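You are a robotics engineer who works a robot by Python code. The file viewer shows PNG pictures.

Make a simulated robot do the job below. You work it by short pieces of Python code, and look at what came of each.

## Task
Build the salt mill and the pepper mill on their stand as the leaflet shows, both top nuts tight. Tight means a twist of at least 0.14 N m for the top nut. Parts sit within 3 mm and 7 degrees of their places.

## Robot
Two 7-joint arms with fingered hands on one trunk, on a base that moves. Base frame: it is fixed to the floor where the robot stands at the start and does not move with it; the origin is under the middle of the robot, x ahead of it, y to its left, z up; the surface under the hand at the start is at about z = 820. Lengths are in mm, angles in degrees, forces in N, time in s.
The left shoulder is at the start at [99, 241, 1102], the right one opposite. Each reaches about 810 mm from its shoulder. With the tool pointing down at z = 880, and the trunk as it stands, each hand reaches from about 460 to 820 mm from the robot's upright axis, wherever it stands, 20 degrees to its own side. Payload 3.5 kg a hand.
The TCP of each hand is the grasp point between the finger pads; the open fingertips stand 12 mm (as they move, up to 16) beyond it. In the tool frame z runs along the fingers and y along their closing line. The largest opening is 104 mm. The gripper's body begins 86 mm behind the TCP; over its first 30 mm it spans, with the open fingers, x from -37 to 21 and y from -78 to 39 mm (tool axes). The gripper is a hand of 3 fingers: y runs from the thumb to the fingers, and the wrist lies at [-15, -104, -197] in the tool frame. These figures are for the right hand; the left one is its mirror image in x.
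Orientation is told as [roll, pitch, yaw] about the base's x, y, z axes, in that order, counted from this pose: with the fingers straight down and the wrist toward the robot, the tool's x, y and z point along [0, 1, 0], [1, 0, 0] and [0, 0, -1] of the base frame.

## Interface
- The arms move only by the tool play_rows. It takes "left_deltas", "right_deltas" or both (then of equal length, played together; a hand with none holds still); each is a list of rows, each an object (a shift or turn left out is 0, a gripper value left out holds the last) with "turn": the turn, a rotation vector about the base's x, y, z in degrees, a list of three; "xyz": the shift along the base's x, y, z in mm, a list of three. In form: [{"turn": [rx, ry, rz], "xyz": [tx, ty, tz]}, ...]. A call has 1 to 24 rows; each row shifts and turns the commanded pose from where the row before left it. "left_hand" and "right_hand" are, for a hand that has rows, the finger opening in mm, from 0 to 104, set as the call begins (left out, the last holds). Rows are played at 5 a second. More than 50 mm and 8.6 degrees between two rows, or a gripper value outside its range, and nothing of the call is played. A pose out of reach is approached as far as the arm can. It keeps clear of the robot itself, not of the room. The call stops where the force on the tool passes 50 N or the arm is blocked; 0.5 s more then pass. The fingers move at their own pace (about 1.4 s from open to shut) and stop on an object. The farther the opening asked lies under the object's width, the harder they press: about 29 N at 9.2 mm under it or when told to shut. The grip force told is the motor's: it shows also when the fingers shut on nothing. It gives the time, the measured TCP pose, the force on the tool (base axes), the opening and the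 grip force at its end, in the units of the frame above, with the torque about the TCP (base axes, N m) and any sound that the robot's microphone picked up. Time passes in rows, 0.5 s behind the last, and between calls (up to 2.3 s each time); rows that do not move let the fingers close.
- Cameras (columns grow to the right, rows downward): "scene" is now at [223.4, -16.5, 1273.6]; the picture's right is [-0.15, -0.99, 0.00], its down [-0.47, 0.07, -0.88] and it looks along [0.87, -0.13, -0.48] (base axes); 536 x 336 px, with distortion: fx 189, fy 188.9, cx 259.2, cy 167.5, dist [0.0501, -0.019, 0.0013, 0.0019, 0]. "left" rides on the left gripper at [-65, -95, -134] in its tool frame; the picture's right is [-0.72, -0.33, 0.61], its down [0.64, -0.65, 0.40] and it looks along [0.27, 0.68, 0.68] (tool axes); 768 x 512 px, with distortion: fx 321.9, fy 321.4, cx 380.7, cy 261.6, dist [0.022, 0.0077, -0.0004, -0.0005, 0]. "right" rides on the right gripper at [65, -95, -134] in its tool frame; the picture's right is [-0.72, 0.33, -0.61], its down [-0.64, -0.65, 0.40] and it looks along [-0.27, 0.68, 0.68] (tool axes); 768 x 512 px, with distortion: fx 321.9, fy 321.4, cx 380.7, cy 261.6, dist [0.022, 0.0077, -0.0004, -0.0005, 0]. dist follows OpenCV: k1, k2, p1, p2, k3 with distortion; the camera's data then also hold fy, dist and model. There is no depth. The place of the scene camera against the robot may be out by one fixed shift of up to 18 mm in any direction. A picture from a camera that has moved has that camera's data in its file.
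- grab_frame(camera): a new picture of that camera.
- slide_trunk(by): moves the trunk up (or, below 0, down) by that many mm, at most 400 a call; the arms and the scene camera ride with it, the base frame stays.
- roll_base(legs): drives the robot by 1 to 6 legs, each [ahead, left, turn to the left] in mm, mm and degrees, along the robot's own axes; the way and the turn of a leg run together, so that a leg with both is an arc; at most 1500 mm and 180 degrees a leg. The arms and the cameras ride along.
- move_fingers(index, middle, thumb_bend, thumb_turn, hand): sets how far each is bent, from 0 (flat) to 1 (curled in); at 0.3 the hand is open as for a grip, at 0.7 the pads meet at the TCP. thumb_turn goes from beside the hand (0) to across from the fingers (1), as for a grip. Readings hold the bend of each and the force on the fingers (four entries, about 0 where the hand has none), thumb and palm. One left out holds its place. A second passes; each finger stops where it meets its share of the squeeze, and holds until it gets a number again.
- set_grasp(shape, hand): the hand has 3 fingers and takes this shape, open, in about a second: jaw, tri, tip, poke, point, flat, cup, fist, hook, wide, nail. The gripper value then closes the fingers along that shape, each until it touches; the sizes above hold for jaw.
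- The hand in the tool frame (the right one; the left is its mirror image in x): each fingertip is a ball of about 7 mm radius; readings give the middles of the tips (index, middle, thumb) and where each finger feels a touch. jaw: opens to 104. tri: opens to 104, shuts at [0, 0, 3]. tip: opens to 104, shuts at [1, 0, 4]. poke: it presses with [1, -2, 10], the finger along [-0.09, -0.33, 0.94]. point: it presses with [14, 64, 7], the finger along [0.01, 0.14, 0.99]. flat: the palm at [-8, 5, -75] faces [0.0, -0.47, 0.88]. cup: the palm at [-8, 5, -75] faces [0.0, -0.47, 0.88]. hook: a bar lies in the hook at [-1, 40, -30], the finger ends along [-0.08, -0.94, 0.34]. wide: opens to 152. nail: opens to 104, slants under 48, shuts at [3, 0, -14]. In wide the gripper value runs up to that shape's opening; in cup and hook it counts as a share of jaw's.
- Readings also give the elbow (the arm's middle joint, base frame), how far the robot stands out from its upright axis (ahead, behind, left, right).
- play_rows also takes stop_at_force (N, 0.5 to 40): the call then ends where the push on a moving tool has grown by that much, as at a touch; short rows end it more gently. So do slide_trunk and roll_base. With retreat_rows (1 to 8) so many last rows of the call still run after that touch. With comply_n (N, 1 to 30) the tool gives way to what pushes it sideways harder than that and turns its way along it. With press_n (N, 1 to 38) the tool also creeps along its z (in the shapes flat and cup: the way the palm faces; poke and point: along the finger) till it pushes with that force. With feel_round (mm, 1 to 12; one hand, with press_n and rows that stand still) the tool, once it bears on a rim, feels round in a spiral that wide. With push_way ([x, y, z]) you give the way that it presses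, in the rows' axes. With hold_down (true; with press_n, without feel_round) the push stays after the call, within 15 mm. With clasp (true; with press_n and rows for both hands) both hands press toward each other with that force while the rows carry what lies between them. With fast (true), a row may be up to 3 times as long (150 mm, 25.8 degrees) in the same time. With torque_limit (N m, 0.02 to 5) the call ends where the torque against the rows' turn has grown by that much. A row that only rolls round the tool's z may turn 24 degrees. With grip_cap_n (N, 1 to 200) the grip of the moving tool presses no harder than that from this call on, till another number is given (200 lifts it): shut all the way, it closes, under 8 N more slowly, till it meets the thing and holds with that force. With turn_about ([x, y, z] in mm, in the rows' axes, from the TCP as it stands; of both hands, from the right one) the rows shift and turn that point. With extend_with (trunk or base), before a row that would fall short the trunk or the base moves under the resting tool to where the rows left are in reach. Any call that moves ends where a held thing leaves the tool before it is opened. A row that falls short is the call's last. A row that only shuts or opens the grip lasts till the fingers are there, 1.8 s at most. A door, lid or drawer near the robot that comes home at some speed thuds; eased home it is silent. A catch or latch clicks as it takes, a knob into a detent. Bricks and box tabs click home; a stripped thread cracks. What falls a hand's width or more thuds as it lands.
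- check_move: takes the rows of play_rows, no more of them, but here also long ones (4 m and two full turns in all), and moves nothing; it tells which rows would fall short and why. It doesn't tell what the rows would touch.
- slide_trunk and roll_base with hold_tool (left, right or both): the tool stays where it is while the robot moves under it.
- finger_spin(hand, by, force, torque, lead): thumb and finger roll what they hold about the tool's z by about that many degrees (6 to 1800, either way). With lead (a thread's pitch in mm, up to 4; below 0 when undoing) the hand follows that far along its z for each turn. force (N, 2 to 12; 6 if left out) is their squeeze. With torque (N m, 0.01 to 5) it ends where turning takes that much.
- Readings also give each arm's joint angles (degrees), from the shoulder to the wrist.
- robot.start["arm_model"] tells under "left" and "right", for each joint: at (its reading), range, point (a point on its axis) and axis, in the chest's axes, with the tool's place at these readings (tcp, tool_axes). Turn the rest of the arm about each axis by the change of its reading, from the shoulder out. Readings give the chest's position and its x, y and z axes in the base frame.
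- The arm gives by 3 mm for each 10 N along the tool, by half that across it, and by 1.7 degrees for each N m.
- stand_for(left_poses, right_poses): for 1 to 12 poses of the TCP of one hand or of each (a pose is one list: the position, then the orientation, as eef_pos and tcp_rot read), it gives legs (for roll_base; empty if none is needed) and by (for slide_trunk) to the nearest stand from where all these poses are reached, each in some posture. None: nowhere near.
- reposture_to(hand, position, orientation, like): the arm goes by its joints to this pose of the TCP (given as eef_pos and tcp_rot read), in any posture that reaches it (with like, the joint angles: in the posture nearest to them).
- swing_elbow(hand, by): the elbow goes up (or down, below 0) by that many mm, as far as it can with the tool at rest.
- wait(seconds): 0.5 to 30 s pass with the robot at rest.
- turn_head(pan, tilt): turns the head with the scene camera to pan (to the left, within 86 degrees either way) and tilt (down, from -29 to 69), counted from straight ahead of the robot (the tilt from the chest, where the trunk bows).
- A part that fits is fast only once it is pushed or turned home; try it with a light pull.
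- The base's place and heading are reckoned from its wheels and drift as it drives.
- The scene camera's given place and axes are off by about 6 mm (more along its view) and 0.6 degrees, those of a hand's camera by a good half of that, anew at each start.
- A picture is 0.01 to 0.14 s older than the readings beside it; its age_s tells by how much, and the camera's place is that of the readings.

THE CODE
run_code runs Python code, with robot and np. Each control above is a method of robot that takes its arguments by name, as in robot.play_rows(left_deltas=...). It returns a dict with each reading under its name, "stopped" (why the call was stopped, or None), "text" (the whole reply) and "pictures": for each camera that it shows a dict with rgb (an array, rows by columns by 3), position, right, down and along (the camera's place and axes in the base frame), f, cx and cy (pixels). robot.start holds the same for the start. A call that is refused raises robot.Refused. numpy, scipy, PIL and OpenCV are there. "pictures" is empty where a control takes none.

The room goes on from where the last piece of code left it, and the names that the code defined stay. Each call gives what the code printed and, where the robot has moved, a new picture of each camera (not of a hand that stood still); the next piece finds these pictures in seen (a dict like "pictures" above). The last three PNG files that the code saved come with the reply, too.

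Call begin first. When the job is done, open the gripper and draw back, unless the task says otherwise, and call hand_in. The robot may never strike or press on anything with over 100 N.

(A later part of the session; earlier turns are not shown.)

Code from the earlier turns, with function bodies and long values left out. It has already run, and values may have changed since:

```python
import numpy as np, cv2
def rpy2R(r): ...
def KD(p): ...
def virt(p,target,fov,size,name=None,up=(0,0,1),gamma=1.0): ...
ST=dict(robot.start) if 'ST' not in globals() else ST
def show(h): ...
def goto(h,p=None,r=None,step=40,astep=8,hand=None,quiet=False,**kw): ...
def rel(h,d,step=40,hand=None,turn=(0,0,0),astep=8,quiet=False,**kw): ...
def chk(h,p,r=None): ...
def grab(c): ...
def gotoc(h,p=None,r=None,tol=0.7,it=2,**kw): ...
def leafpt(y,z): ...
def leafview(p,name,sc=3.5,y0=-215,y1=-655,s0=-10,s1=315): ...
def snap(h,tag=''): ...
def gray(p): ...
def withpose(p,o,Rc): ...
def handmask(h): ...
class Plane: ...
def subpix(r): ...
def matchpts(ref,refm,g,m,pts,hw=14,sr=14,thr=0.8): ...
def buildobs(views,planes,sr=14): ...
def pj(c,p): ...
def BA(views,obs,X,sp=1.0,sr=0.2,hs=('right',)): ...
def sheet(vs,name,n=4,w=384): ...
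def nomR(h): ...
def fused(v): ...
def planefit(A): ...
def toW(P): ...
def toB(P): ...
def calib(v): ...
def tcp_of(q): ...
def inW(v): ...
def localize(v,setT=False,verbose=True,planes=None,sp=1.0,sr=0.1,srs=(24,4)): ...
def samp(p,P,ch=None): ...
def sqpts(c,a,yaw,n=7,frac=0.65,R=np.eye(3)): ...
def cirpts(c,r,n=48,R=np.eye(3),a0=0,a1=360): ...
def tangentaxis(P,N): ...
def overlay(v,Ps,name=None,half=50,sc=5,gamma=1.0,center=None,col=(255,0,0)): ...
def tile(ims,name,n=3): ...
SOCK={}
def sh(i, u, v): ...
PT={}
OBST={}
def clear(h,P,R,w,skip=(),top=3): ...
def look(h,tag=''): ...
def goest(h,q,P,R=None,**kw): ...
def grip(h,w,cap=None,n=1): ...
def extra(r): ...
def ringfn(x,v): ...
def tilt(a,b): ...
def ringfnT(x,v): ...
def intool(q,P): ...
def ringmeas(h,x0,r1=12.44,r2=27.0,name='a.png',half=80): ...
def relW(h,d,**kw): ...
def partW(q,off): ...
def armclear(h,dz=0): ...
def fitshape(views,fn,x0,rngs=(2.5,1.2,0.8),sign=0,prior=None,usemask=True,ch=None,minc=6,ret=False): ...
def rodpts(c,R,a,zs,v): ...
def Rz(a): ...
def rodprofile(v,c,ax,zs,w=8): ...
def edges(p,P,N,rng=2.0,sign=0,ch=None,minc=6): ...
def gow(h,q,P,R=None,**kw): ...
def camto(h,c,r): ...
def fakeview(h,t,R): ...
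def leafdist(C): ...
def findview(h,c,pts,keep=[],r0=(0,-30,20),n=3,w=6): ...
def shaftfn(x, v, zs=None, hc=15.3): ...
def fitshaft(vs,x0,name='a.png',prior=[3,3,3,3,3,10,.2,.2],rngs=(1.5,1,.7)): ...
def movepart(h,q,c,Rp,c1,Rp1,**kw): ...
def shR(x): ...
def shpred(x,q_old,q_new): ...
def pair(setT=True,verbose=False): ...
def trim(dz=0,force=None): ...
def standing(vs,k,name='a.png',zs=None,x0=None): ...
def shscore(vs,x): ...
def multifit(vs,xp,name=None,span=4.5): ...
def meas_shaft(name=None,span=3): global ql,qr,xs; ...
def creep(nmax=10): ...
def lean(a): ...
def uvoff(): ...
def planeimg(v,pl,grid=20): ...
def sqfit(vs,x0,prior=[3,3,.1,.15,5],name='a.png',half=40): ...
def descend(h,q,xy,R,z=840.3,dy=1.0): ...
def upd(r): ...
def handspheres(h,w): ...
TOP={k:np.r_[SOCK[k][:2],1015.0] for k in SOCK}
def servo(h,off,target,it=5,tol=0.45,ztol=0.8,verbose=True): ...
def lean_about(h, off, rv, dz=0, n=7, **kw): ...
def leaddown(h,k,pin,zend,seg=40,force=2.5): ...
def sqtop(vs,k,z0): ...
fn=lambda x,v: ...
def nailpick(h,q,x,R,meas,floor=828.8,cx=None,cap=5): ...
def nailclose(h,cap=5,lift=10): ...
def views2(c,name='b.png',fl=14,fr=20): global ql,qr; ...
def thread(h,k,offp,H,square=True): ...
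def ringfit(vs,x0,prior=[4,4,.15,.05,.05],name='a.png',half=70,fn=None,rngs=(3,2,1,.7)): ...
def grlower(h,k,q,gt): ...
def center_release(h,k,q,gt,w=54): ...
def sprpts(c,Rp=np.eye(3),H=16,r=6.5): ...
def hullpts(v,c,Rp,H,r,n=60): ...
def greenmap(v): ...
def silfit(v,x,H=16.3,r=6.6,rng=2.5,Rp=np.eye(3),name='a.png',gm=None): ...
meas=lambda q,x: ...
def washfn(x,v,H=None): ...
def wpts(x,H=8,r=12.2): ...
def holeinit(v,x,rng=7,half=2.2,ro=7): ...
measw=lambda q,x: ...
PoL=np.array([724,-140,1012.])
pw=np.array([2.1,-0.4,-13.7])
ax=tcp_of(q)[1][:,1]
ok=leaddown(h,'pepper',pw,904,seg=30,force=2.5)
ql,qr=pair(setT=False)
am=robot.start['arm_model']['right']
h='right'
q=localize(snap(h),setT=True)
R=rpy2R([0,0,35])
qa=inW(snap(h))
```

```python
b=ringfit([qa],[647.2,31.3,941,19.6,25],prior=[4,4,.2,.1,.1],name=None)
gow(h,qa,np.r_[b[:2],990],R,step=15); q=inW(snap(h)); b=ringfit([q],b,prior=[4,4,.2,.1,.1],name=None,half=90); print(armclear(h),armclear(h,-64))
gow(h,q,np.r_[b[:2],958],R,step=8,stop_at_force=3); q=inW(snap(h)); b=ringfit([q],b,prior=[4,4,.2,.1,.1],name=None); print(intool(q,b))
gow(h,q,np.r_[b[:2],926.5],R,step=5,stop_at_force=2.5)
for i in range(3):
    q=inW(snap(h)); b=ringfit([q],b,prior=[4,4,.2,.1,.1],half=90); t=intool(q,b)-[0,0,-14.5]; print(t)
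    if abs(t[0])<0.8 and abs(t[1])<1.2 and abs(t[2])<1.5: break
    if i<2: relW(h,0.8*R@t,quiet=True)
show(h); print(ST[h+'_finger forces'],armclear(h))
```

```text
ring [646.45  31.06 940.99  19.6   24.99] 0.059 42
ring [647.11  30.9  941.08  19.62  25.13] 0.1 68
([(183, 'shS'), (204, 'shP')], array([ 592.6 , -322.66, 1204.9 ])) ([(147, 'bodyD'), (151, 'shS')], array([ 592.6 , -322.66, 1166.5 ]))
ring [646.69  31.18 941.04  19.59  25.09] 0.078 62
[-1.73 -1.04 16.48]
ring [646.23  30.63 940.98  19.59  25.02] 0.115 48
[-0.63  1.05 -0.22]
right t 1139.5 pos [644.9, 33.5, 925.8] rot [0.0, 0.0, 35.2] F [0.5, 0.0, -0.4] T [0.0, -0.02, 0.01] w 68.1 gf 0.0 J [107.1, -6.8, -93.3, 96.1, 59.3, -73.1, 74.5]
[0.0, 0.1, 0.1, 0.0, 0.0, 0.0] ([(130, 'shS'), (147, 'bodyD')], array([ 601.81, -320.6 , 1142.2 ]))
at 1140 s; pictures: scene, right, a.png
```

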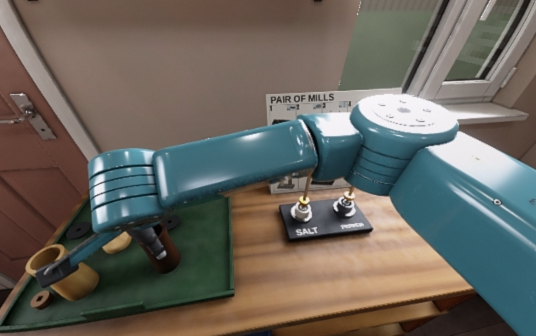

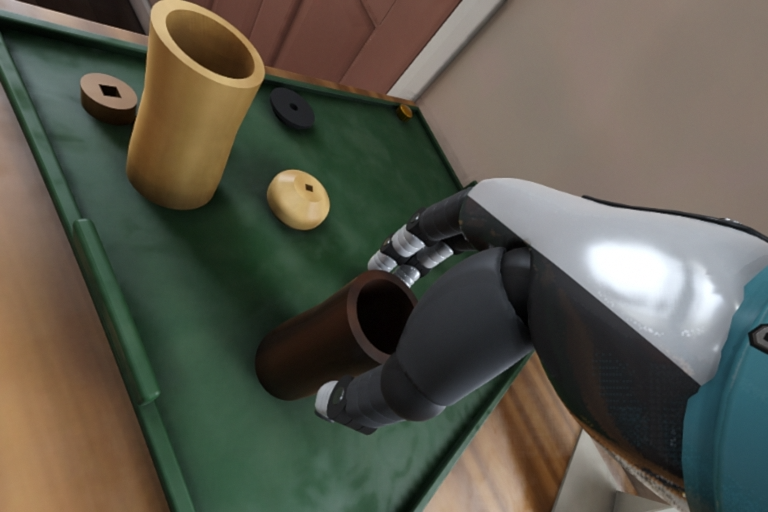

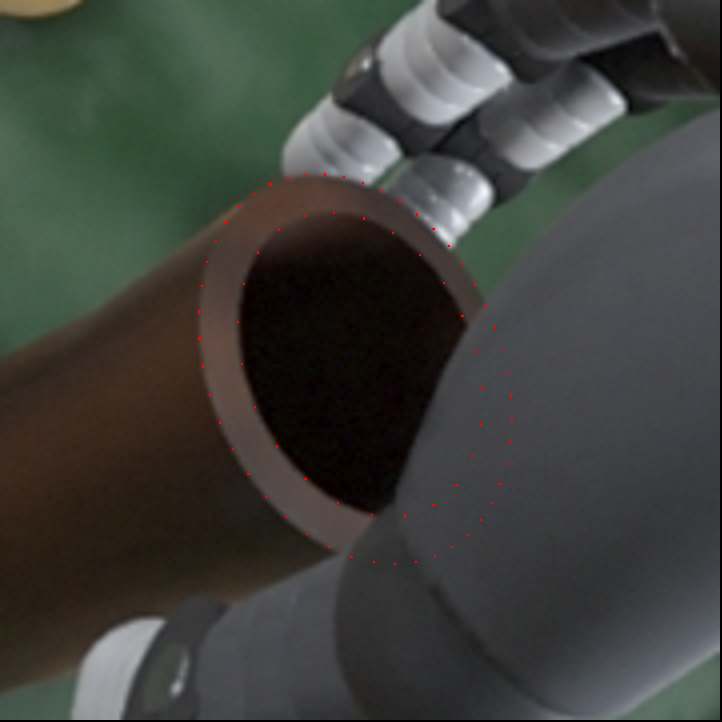

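```python
o=cirpts(np.zeros(3),10,4); print(o)
o=ringfn(b,q); print([getattr(a,'shape',a) for a in o], o[2][:3] if len(o)>2 else '', o[3][:5] if len(o)>3 else '')
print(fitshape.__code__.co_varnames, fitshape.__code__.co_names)
tile([overlay(q,[cirpts(np.r_[b[:2],828.8],27,60)[0],cirpts(np.r_[b[:2],885],24,60)[0]],half=90,sc=5,gamma=0.6)],'a.png',1)
```

```text
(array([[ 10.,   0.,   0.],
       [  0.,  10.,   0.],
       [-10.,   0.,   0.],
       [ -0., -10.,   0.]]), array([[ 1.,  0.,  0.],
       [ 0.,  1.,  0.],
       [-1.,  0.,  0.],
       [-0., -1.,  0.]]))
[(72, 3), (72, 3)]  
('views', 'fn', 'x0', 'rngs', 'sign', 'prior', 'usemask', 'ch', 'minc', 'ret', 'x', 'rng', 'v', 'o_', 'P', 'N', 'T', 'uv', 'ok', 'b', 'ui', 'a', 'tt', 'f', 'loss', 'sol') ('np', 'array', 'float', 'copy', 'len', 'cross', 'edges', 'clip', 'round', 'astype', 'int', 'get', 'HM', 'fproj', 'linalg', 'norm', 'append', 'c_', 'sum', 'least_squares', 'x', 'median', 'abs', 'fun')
at 1140 s; pictures: a.png
```

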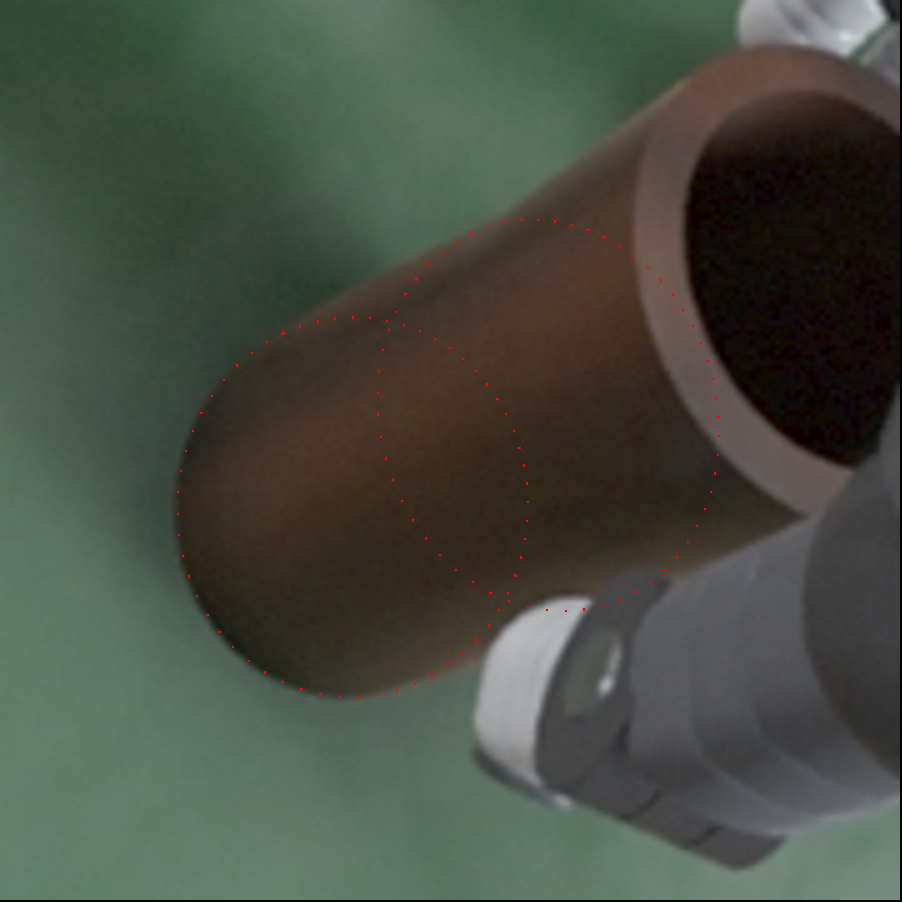

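```python
HB=112.2
def mkbodyfn(c0,top=True):
    def fn(x,v):
        Rp=tilt(x[3],x[4]); c=np.array(x[:3]); d=np.array(v['position'])-c0; az=np.degrees(np.arctan2(d[1],d[0]))
        parts=[cirpts(c-HB*Rp[:,2],27,30,Rp,az-72,az+72)]
        if v['position'][2]>c0[2]+60 and top:
            s=1 if v['h']=='right' else -1
            parts+=[cirpts(c,25,20,Rp,az-115,az+20) if s>0 else cirpts(c,25,20,Rp,az-20,az+115), cirpts(c,19.6,20,Rp,az-140,az+15) if s>0 else cirpts(c,19.6,20,Rp,az-15,az+140)]
        return np.vstack([p[0] for p in parts]),np.vstack([p[1] for p in parts])
    return fn
def bodyfit(vs,x0,prior=[3,3,1,3,3],name='a.png',rngs=(3,2,1,.7)):
    fn=mkbodyfn(np.array(x0[:3])); x,r_,n_=fitshape(vs,fn,x0,prior=prior,rngs=rngs,usemask=False,minc=2)
    if name: tile([overlay(v,[fn(x,v)[0]],half=110,sc=3,gamma=0.6) for v in vs],name)
    bot=x[:3]-HB*tilt(x[3],x[4])[:,2]; print('body',x,'bot',bot,r_,n_); return x,bot
xb,bot=bodyfit([q],np.r_[b[:3],0,0],name=None)
grip(h,0,cap=10,n=4); print(ST.get(h+'_touch'))
q0=inW(snap(h)); xb,bot=bodyfit([q0],xb,name=None); offb=intool(q0,xb)
rel(h,[0,0,25],step=5,quiet=True); print(ST[h+'_grip_width'],ST[h+'_finger forces'],ST.get(h+'_touch'),ST[h+'_force'])
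q=inW(snap(h)); xb,bot=bodyfit([q],np.r_[partW(q,offb),xb[3:]]); print(offb,intool(q,xb),intool(q,bot))
```

```text
body [645.81  30.54 941.48   0.05   0.1 ] bot [645.61  30.64 829.28] 0.086 68
grip 43.4 gf 9.9 ff [5.0, 4.8, 0.0, 0.1, 9.4, 0.1] F [-0.7, -0.3, -0.3] [[9.3, 28.0, 4.3], [-9.0, 29.3, 3.9], [0.2, -31.3, 3.2]]
[[6.9, 23.2, 3.8], [-7.0, 23.2, 4.2], [0.9, -26.4, 3.4]]
body [644.56  29.74 941.75   0.39  -0.15] bot [644.86  30.52 829.56] 0.09 67
43.3 [4.9, 4.7, 0.1, 0.1, 9.4, 0.0] [[6.3, 24.3, 4.1], [-8.2, 24.6, 3.0], [1.4, -26.1, 3.5]] [-0.4, 0.5, -0.8]
body [646.07  30.17 967.37   0.99   0.19] bot [645.7   32.12 855.18] 0.104 69
[ -0.37  -0.87 -15.59] [ -0.59  -0.91 -15.54] [ 1.11 -0.11 96.64]
at 1144 s; pictures: scene, right, a.png
```

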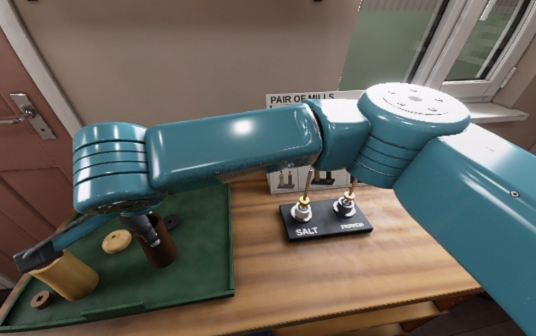

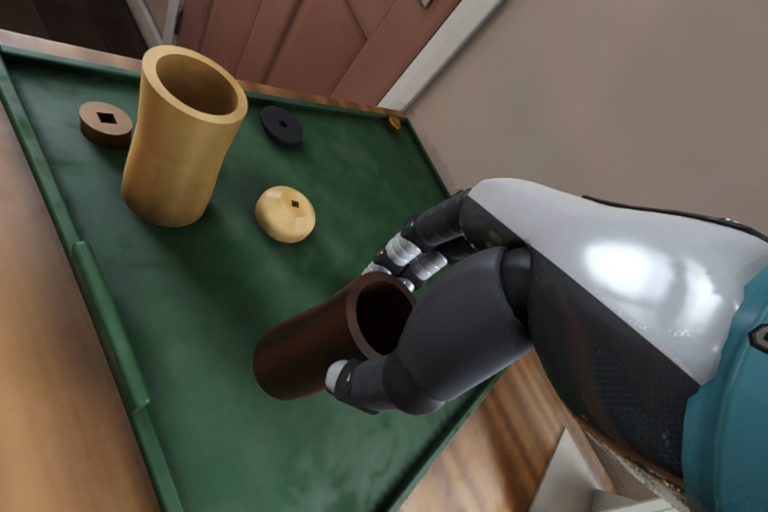

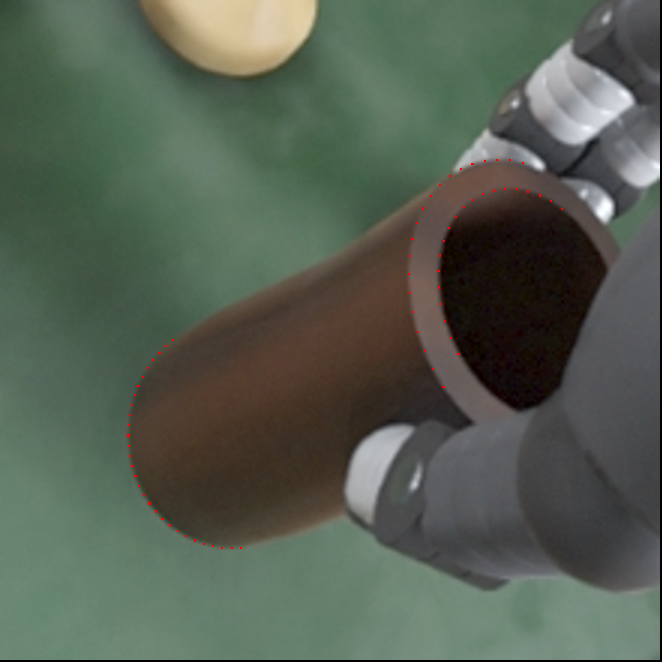

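```python
OBST.pop('bodyD',None); offb=intool(q,xb); offbot=intool(q,bot)
rel(h,[40,-90,190],step=20,quiet=True); show(h)
R=rpy2R([0,0,12]); q=inW(snap(h)); gow(h,q,np.r_[SOCK['pepper'][:2],1046]-R@offbot,R,step=20,astep=3); show(h)
goto('left',toB(PoL)+[0,150,55],[0,-35,-35],step=30,astep=4,quiet=True)
goto('left',toB(PoL),[0,-40,-40],step=15,astep=4,stop_at_force=4)
ql,qr=pair(setT=False); qr=localize(snap(h),setT=True); 
xb,bot=bodyfit([qr,ql],np.r_[partW(qr,offb),1,0]); print(intool(qr,xb),intool(qr,bot))
```

```text
right t 1146.7 pos [685.7, -58.8, 1142.0] rot [0.1, 0.1, 35.2] F [-0.6, 0.3, -0.2] T [-0.01, 0.02, 0.04] w 43.3 gf 9.8 J [127.7, 8.2, -76.4, 90.1, 87.3, -82.8, 51.7]
right t 1151.3 pos [741.8, -410.4, 1139.6] rot [0.0, 0.1, 12.4] F [0.5, 0.0, -1.2] T [-0.01, 0.02, -0.01] w 43.3 gf 10.1 J [122.3, 57.7, -73.9, 103.1, 87.6, -89.5, 34.5]
left t 1161.2 pos [723.1, -134.7, 1013.6] rot [-0.1, -40.1, -39.7] F [0.2, -0.4, 0.4] T [0.01, -0.02, 0.0] w 41.5 gf 0.1 J [80.2, 41.4, -71.4, 133.4, 18.0, -54.5, 62.4]
loc right n 150 med 0.05 d [ 0.07 -0.08  0.09  0.02  0.07 -0.06]
body [ 740.17 -415.46 1156.31    0.32   -0.47] bot [ 741.09 -414.82 1044.12] 0.077 85
[ -0.43  -1.08 -15.7 ] [ 0.22  0.01 96.49]
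at 1162 s; pictures: scene, right, left, a.png
```

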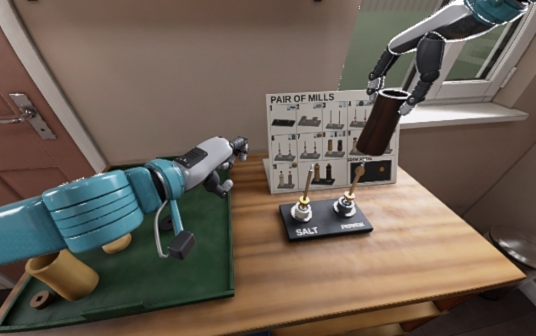

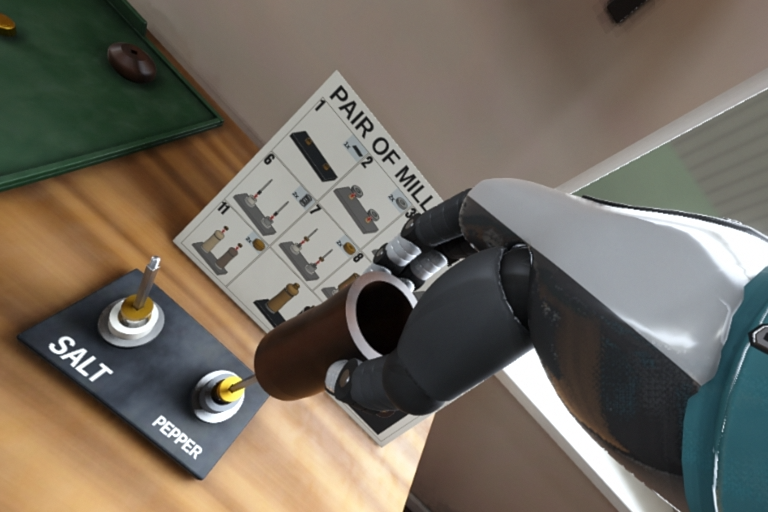

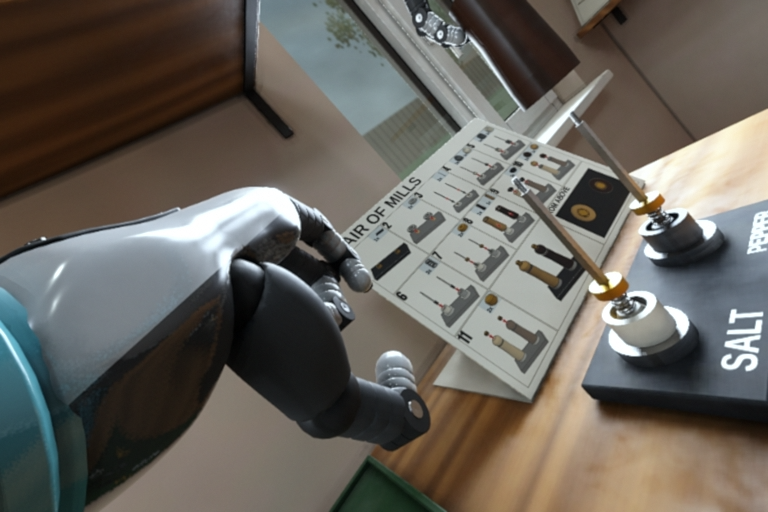

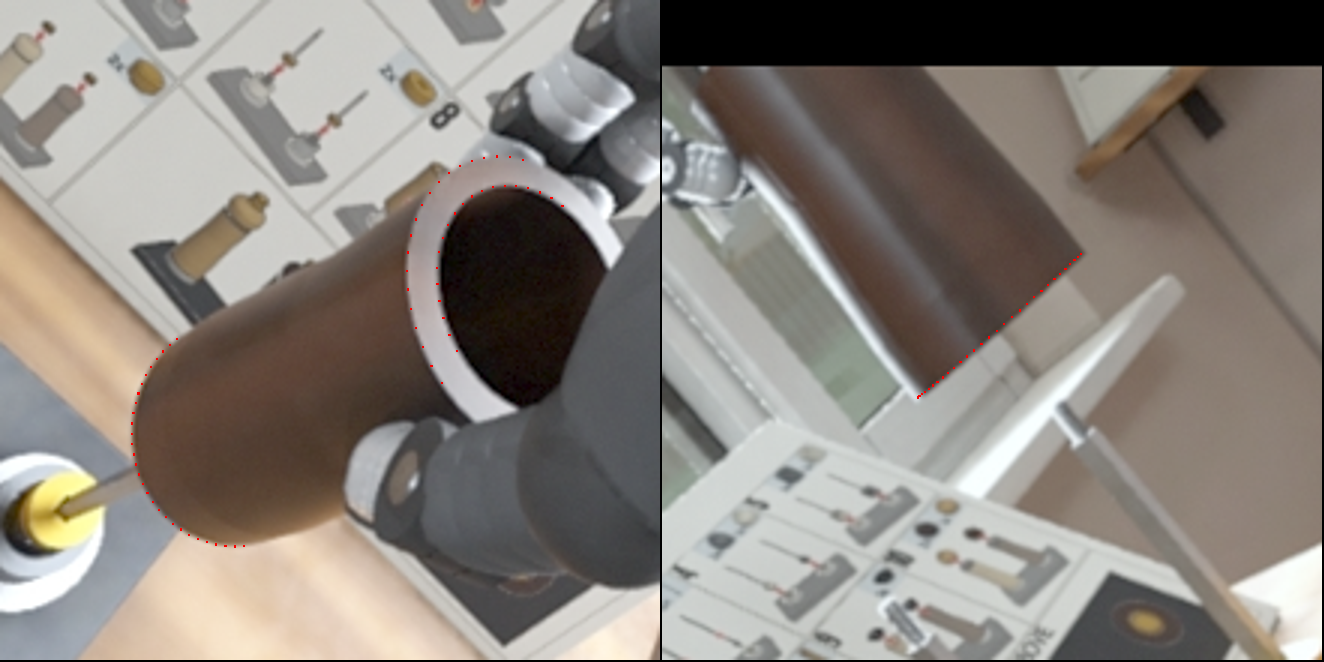

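```python
offb=intool(qr,xb); offbot=intool(qr,bot)
ok=leaddown(h,'pepper',offbot,912,seg=45,force=3); print(ok)
ok=ok and leaddown(h,'pepper',offbot,884,seg=15,force=2.5)
ql,qr=pair(setT=False)
xb,bot=bodyfit([qr,ql],np.r_[partW(qr,offb),0.3,-0.4]); print(intool(qr,xb),intool(qr,bot),bot[:2]-PT['gr_pepper'][:2])
views2(np.r_[SOCK['pepper'][:2],875],fl=14,fr=22)
```

```text
pin [  -0.43    0.41 1044.12] [-1.0, 0.1, -0.6] True
pin [  0.4    1.21 999.38] [0.1, 0.8, -1.3] True
pin [ -0.75  -0.99 954.53] [-0.3, -0.4, -0.3] True
pin [  1.06   0.49 911.82] [0.5, 0.5, -0.9] True
True
pin [  1.08   0.5  911.83] [-0.3, -0.2, 0.5] True
pin [ -1.35   1.36 896.24] [0.1, 0.7, -0.9] True
pin [ -0.56  -0.6  884.37] [-0.7, 0.1, -0.7] True
body [ 740.54 -416.5   995.92    0.21   -0.32] bot [ 741.17 -416.09  883.72] 0.171 120
[ -0.55  -0.73 -15.  ] [-0.09  0.14 97.2 ] [-0.29 -1.58]
at 1178 s; pictures: scene, right, a.png, b.png
```

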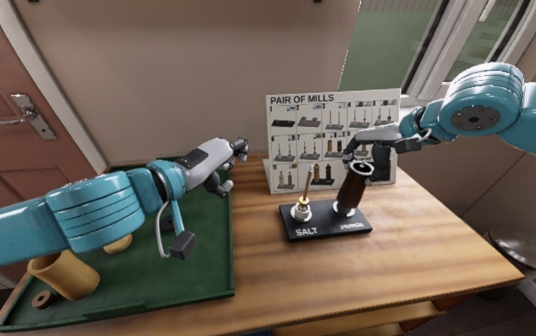

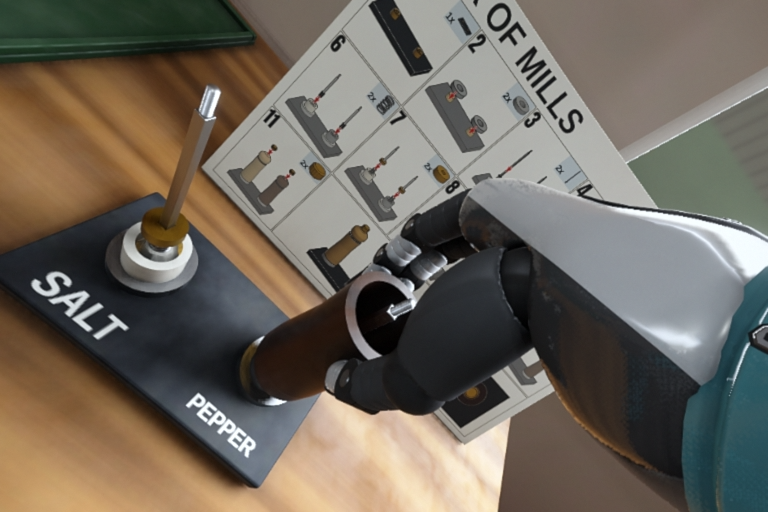

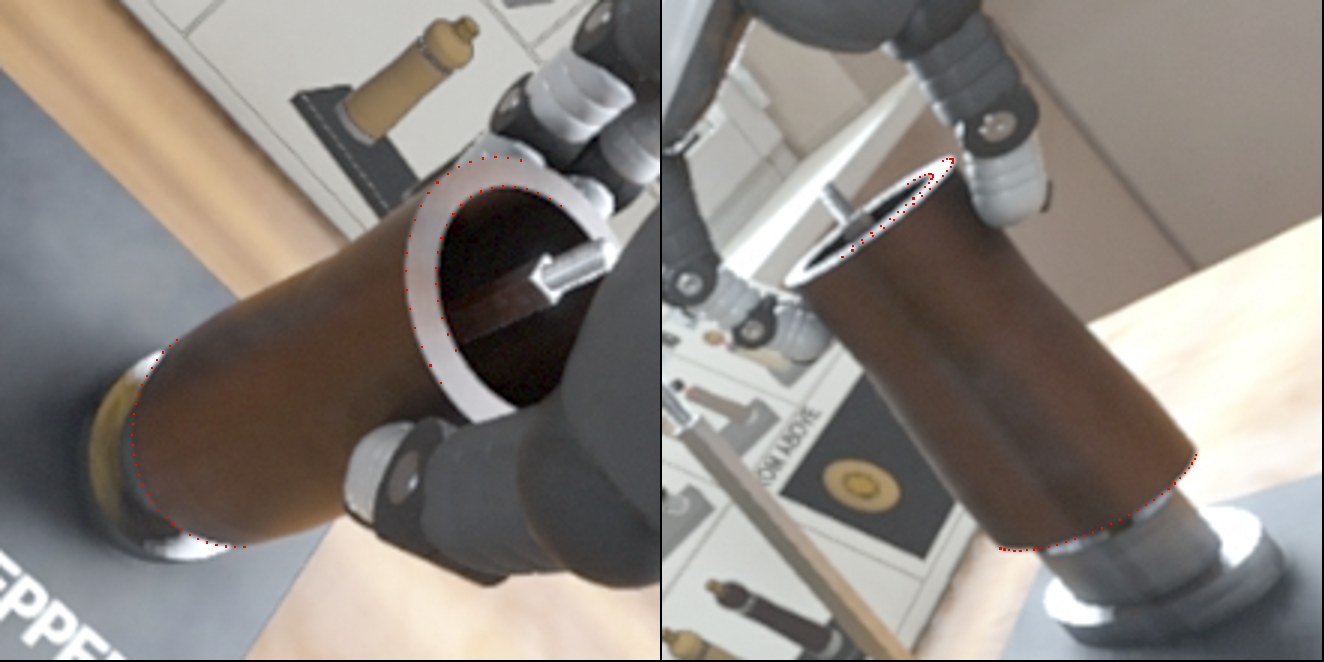

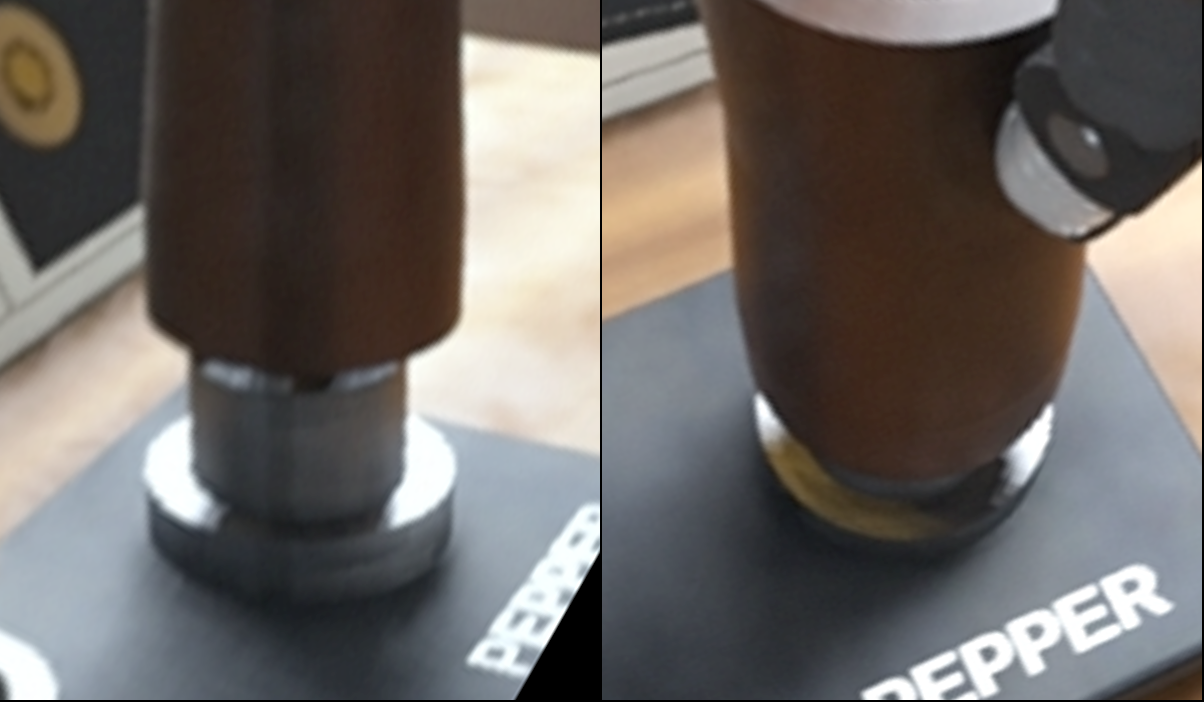

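```python
offb=intool(qr,xb); offbot=0.5*(intool(qr,bot)+offbot)
tg=PT['gr_pepper'][:2]
q=servo(h,offbot,np.r_[tg,878.3],tol=0.35,it=7)
r=rel(h,[0,0,-6],step=0.8,stop_at_force=2.5,quiet=True)
q=localize(snap(h),verbose=False); print(partW(q,offbot)-np.r_[tg,876.7],ST[h+'_force'])
if not r['stopped']:
    r=rel(h,[0,0,-15],step=1.5,stop_at_force=2.5,quiet=True)
ql,qr=pair(setT=False)
xb,bot=bodyfit([qr,ql],np.r_[partW(qr,offb),0.3,-0.4]); print(intool(qr,xb),intool(qr,bot),bot[:2]-tg,ST[h+'_force'],ST[h+'_touch'])
```

```text
err [ 0.38  1.42 -5.78] rot [-0.1   0.09 12.14] True
err [-0.59  0.48 -0.12] rot [-0.1   0.09 12.15] True
err [-0.74 -0.49  0.34] rot [-0.1   0.07 12.15] True
err [0.37 0.48 0.59] rot [-0.1   0.09 12.14] True
err [ 0.28  0.48 -0.23] rot [-0.11  0.08 12.13] True
err [ 0.21 -0.55  0.05] rot [-0.1   0.09 12.14] True
err [ 0.18 -0.52 -0.01] rot [-0.1   0.09 12.14] True
[ 1.43  0.35 -4.56] [0.5, 0.0, -1.1]
body [ 742.63 -413.18  968.86   -0.56   -0.2 ] bot [ 743.02 -414.28  856.67] 0.161 117
[ -0.29  -0.71 -15.09] [-1.24 -0.33 97.1 ] [1.56 0.23] [-0.8, 0.0, -0.9] [[6.6, 22.6, 4.2], [-7.6, 24.1, 4.0], [0.6, -25.8, 3.0]]
at 1189 s; pictures: scene, right, a.png
```

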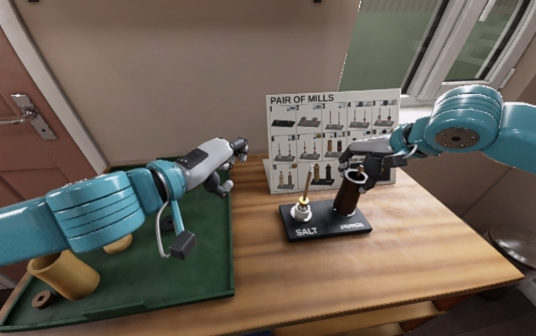

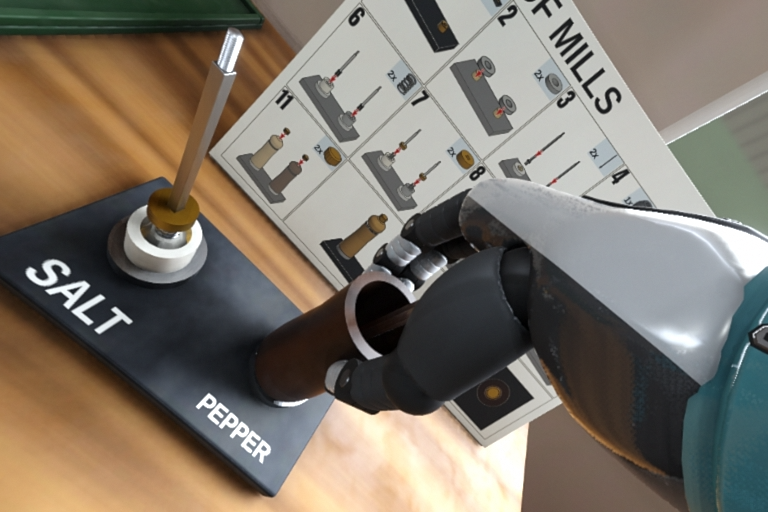

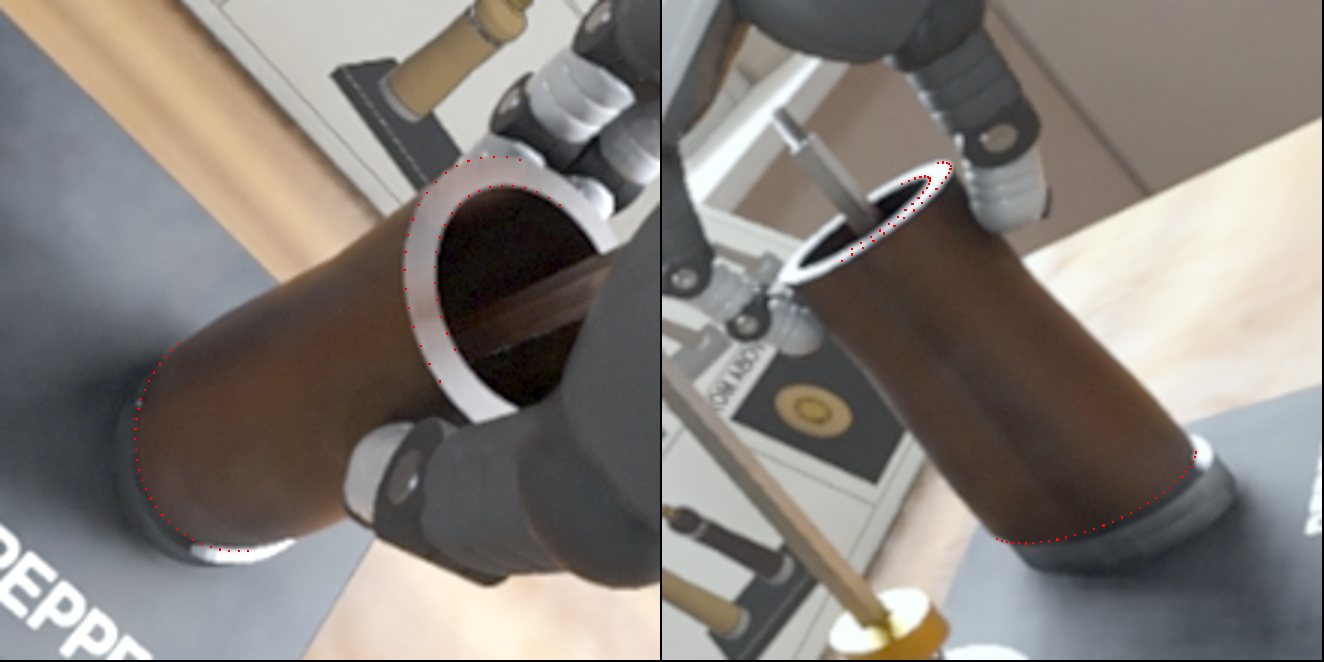

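```python
offb=intool(qr,xb); offmid=0.5*(offb+offbot)
q=servo(h,offmid,np.r_[SOCK['pepper'][:2],852.7+56.1+2],tol=0.5,it=4)
r=rel(h,[0,0,-4],step=0.8,stop_at_force=2,quiet=True)
ql,qr=pair(setT=False)
xb,bot=bodyfit([qr,ql],np.r_[partW(qr,offb),0,0]); print(xb[:2]-SOCK['pepper'][:2],bot[:2]-SOCK['pepper'][:2],ST[h+'_force'],ST[h+'_touch'])
```

```text
err [-1.39 -2.14 -2.13] rot [-0.11  0.11 12.14] True
err [0.65 0.63 0.01] rot [-0.09  0.03 12.13] True
err [-0.28  0.75  0.31] rot [-0.09  0.08 12.13] True
err [ 0.56  0.64 -0.55] rot [-0.1   0.04 12.13] True
STOPPED: stopped in row 5 (right hand): the force on the tool changed
body [ 740.83 -415.45  964.96    0.25    0.11] bot [ 740.62 -414.96  852.76] 0.156 127
[-0.68 -0.23] [-0.89  0.25] [-0.5, 0.1, -0.1] [[7.3, 22.6, 4.0], [-8.4, 24.1, 4.1], [1.4, -26.2, 2.9]]
at 1195 s; pictures: scene, right, a.png
```

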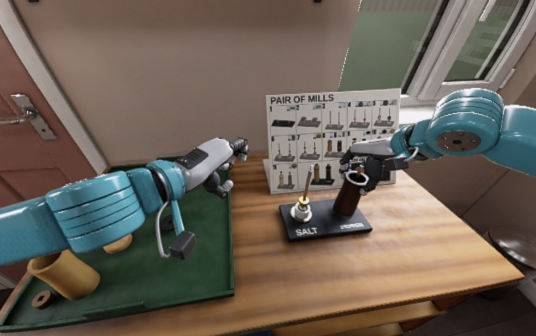

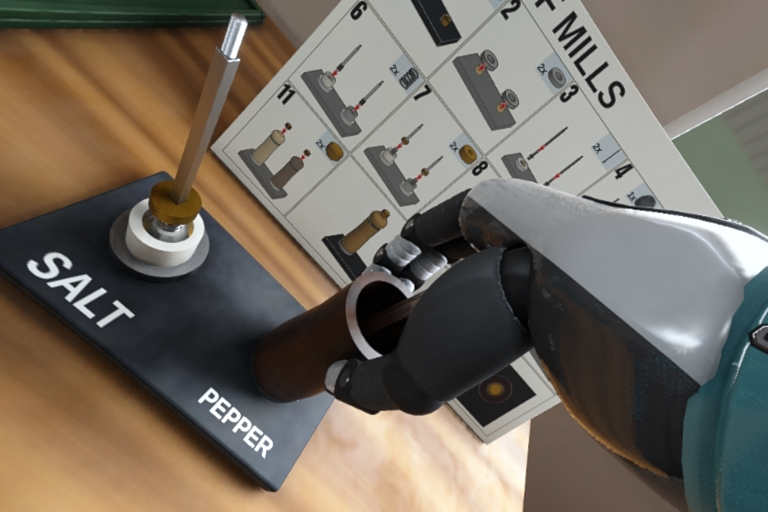

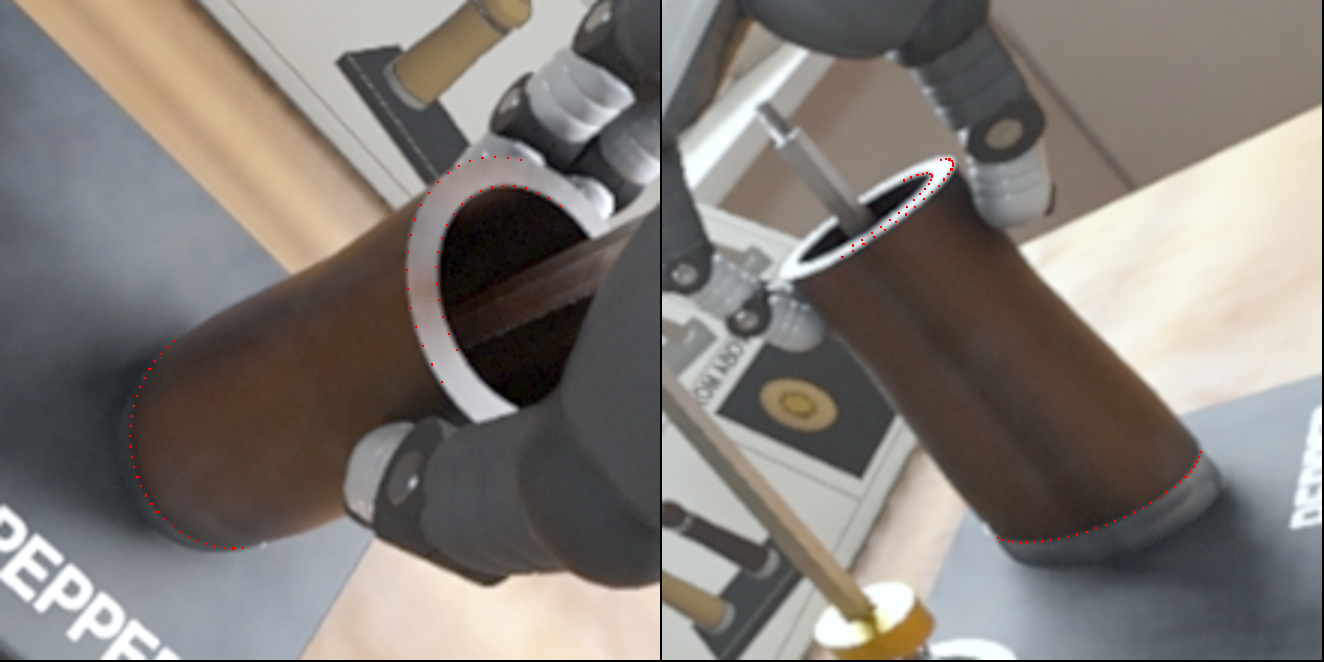

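```python
grip(h,68,n=3)
rel(h,[0,0,30],step=5,stop_at_force=3,quiet=True); rel(h,[0,0,75],step=15,stop_at_force=3,quiet=True)
ql,qr=pair(setT=False); b=ringfit([qr,ql],np.r_[SOCK['pepper'][:2],964.9,19.6,25],prior=[3,3,.5,.1,.1],half=80); print(b[:2]-SOCK['pepper'][:2]); PT['body_pepper']=b
OBST['stP']=(741.5,-415.2,27,965)
rel(h,[0,0,25],quiet=True); goto(h,[700,-520,1100],[0,-20,15],step=25,astep=5,quiet=True)
goto('left',[730,0,1070],[0,-30,-30],step=25,astep=4,quiet=True); goto('left',[730,260,1060],[0,-10,-20],step=30,astep=4,quiet=True)
r=upd(robot.roll_base(legs=[[0,-135,0]])); print(ST['robot x, y, heading']); show('left'); show('right')
q=localize(snap('right'),setT=True,sp=5,sr=1); q=localize(snap('right'),setT=True)
h='left'
for ya in (-40,-20,0,20): print(ya,str(chk(h,toB([613,190,926]),[0,0,ya]))[:100].replace('\n',' '))
```

```text
grip 67.9 gf 0.0 ff [0.0, 0.1, 0.0, 0.0, 0.1, 0.0] F [0.8, 0.2, 0.1] [[8.9, 39.3, 3.1], [-8.3, 41.6, 4.0], [0.5, -42.3, 2.9]]
ring [ 740.79 -415.02  965.36   19.5    25.07] 0.14 126
[-0.73  0.19]
[214.4, -280.1, 0.6]
left t 1209.7 pos [731.7, 116.3, 1058.8] rot [0.1, -9.7, -19.9] F [-0.1, 0.2, 0.2] T [0.05, 0.02, 0.03] w 41.5 gf 0.1 J [93.1, 83.6, -58.6, 106.7, 93.1, -65.5, 3.7]
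right t 1209.7 pos [699.6, -662.5, 1100.7] rot [0.4, -20.6, 14.6] F [0.0, -1.0, 0.4] T [0.06, -0.03, 0.04] w 68.0 gf 0.0 J [111.2, 94.2, -71.5, 122.1, 88.7, -58.5, 18.1]
loc right n 247 med 0.05 d [ 0.99  1.68  0.45  0.03  0.05 -0.02]
loc right n 247 med 0.05 d [-0.99  1.3  -0.57  0.01  0.02 -0.04]
-40 every row is in reach left fingertips at the last pose, as now bent (base frame): [[632.0, 171.0, 94
-20 every row is in reach left fingertips at the last pose, as now bent (base frame): [[637.0, 180.0, 94
0 every row is in reach left fingertips at the last pose, as now bent (base frame): [[639.0, 189.0, 94
20 every row is in reach left fingertips at the last pose, as now bent (base frame): [[638.0, 199.0, 94
at 1211 s; pictures: scene, right, left, a.png
```

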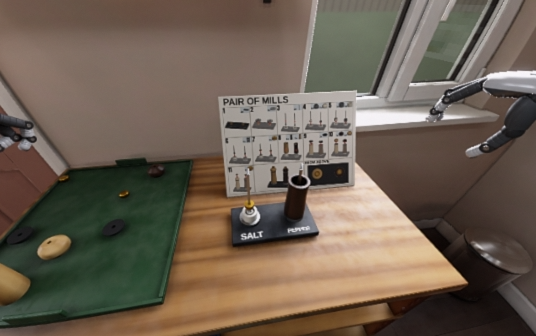

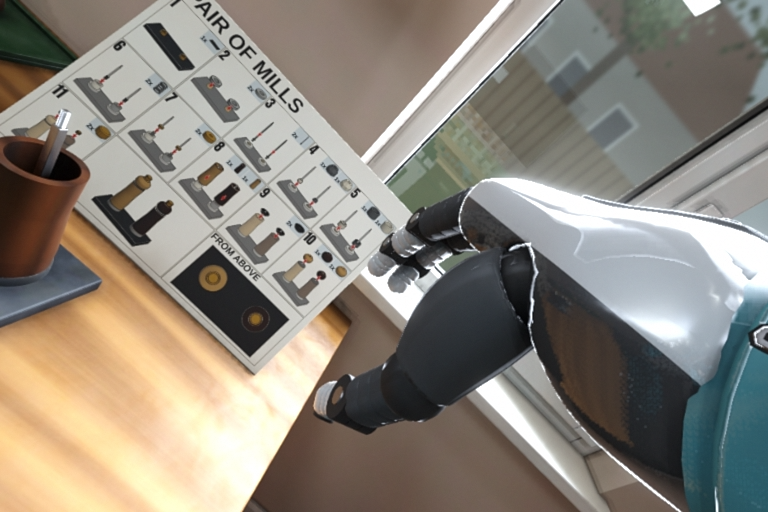

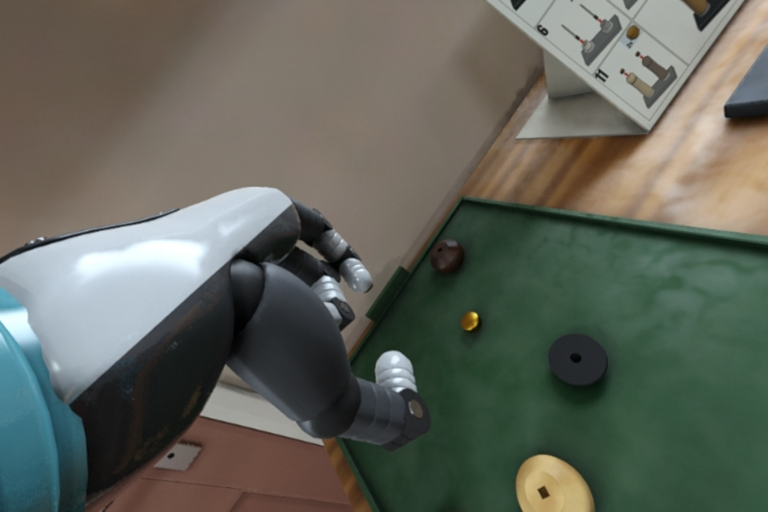

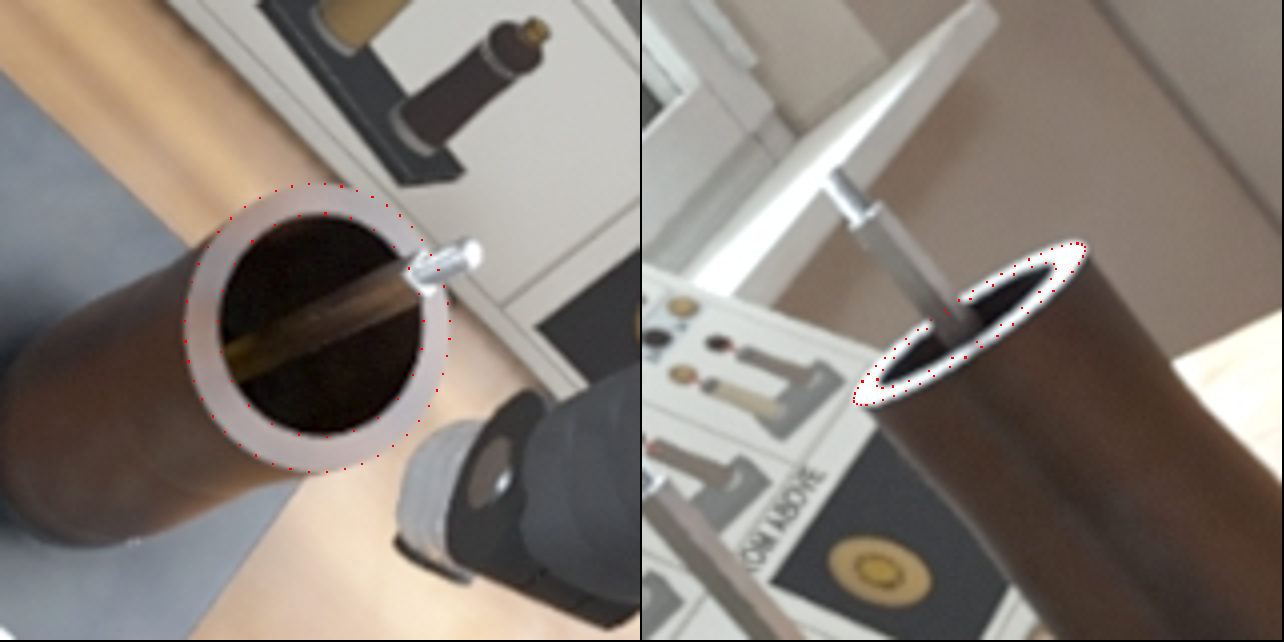

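```python
upd(robot.set_grasp(shape='tri',hand=h)); grip(h,90,n=2); grip(h,68,cap=10,n=2)
R=rpy2R([0,0,-10]); q=inW(snap(h)); gow(h,q,[613,190,995],R,step=18,astep=4); show(h)
q=inW(snap(h)); b=ringfit([q],[613,189.7,941,19.6,25],prior=[5,5,.2,.1,.1],name='c.png',half=90,rngs=(4.5,3,2,1,.7)); print(armclear(h))
gow(h,q,np.r_[b[:2],958],R,step=8,stop_at_force=3); q=inW(snap(h)); b=ringfit([q],b,prior=[4,4,.2,.1,.1],name=None); t=intool(q,b); print(t)
if np.abs(t[:2]).max()<4:
    gow(h,q,np.r_[b[:2],926.5],R,step=5,stop_at_force=2.5)
    for i in range(3):
        q=inW(snap(h)); b=ringfit([q],b,prior=[4,4,.2,.1,.1],half=90); t=intool(q,b)-[0,0,-14.5]; print(t)
        if abs(t[0])<0.8 and abs(t[1])<1.2 and abs(t[2])<1.5: break
        if i<2: relW(h,0.8*R@t,quiet=True)
show(h); print(ST[h+'_finger forces'],armclear(h))
```

```text
grip 91.0 gf 0.0 ff [0.0, 0.0, 0.0, 0.1, 0.0, 0.1] F [0.1, 0.8, 0.1] [[-8.8, 51.9, 3.8], [8.9, 52.5, 4.0], [0.1, -52.4, 3.1]]
grip 66.3 gf 0.0 ff [0.0, 0.0, 0.1, 0.0, 0.0, 0.0] F [0.2, 0.0, -0.2] [[-8.4, 39.5, 4.4], [9.2, 40.9, 3.4], [0.7, -41.5, 2.6]]
left t 1218.0 pos [610.2, 192.1, 993.7] rot [-0.1, -0.1, -9.9] F [-0.2, 0.0, -0.9] T [0.0, 0.01, -0.01] w 66.2 gf 0.0 J [86.7, 108.8, -64.8, 119.1, 98.5, -60.2, 1.9]
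ring [610.9  188.03 940.96  19.49  25.01] 0.119 68
([(211, 'bodyL'), (299, 'holdB')], array([ 238.36,  252.35, 1150.29]))
ring [611.97 187.4  940.92  19.47  24.97] 0.09 69
[-0.02  0.28 18.59]
ring [611.79 188.03 941.04  19.55  25.05] 0.09 53
[ 1.04  0.94 -0.18]
ring [611.64 188.16 940.98  19.5   25.01] 0.113 52
[ 0.81 -0.36  0.56]
ring [610.8  187.7  940.91  19.46  24.96] 0.114 56
[-0.24 -0.28 -0.49]
left t 1225.0 pos [609.4, 189.8, 926.9] rot [0.0, 0.1, -9.3] F [0.3, -0.1, -0.1] T [-0.01, -0.04, 0.02] w 66.2 gf 0.0 J [83.0, 109.9, -75.4, 121.9, 91.5, -47.2, 3.8]
[0.1, 0.0, 0.0, 0.0, 0.1, 0.1] ([(148, 'bodyL'), (234, 'holdB')], array([ 233.56,  252.38, 1151.49]))
at 1225 s; pictures: scene, left, c.png, a.png
```

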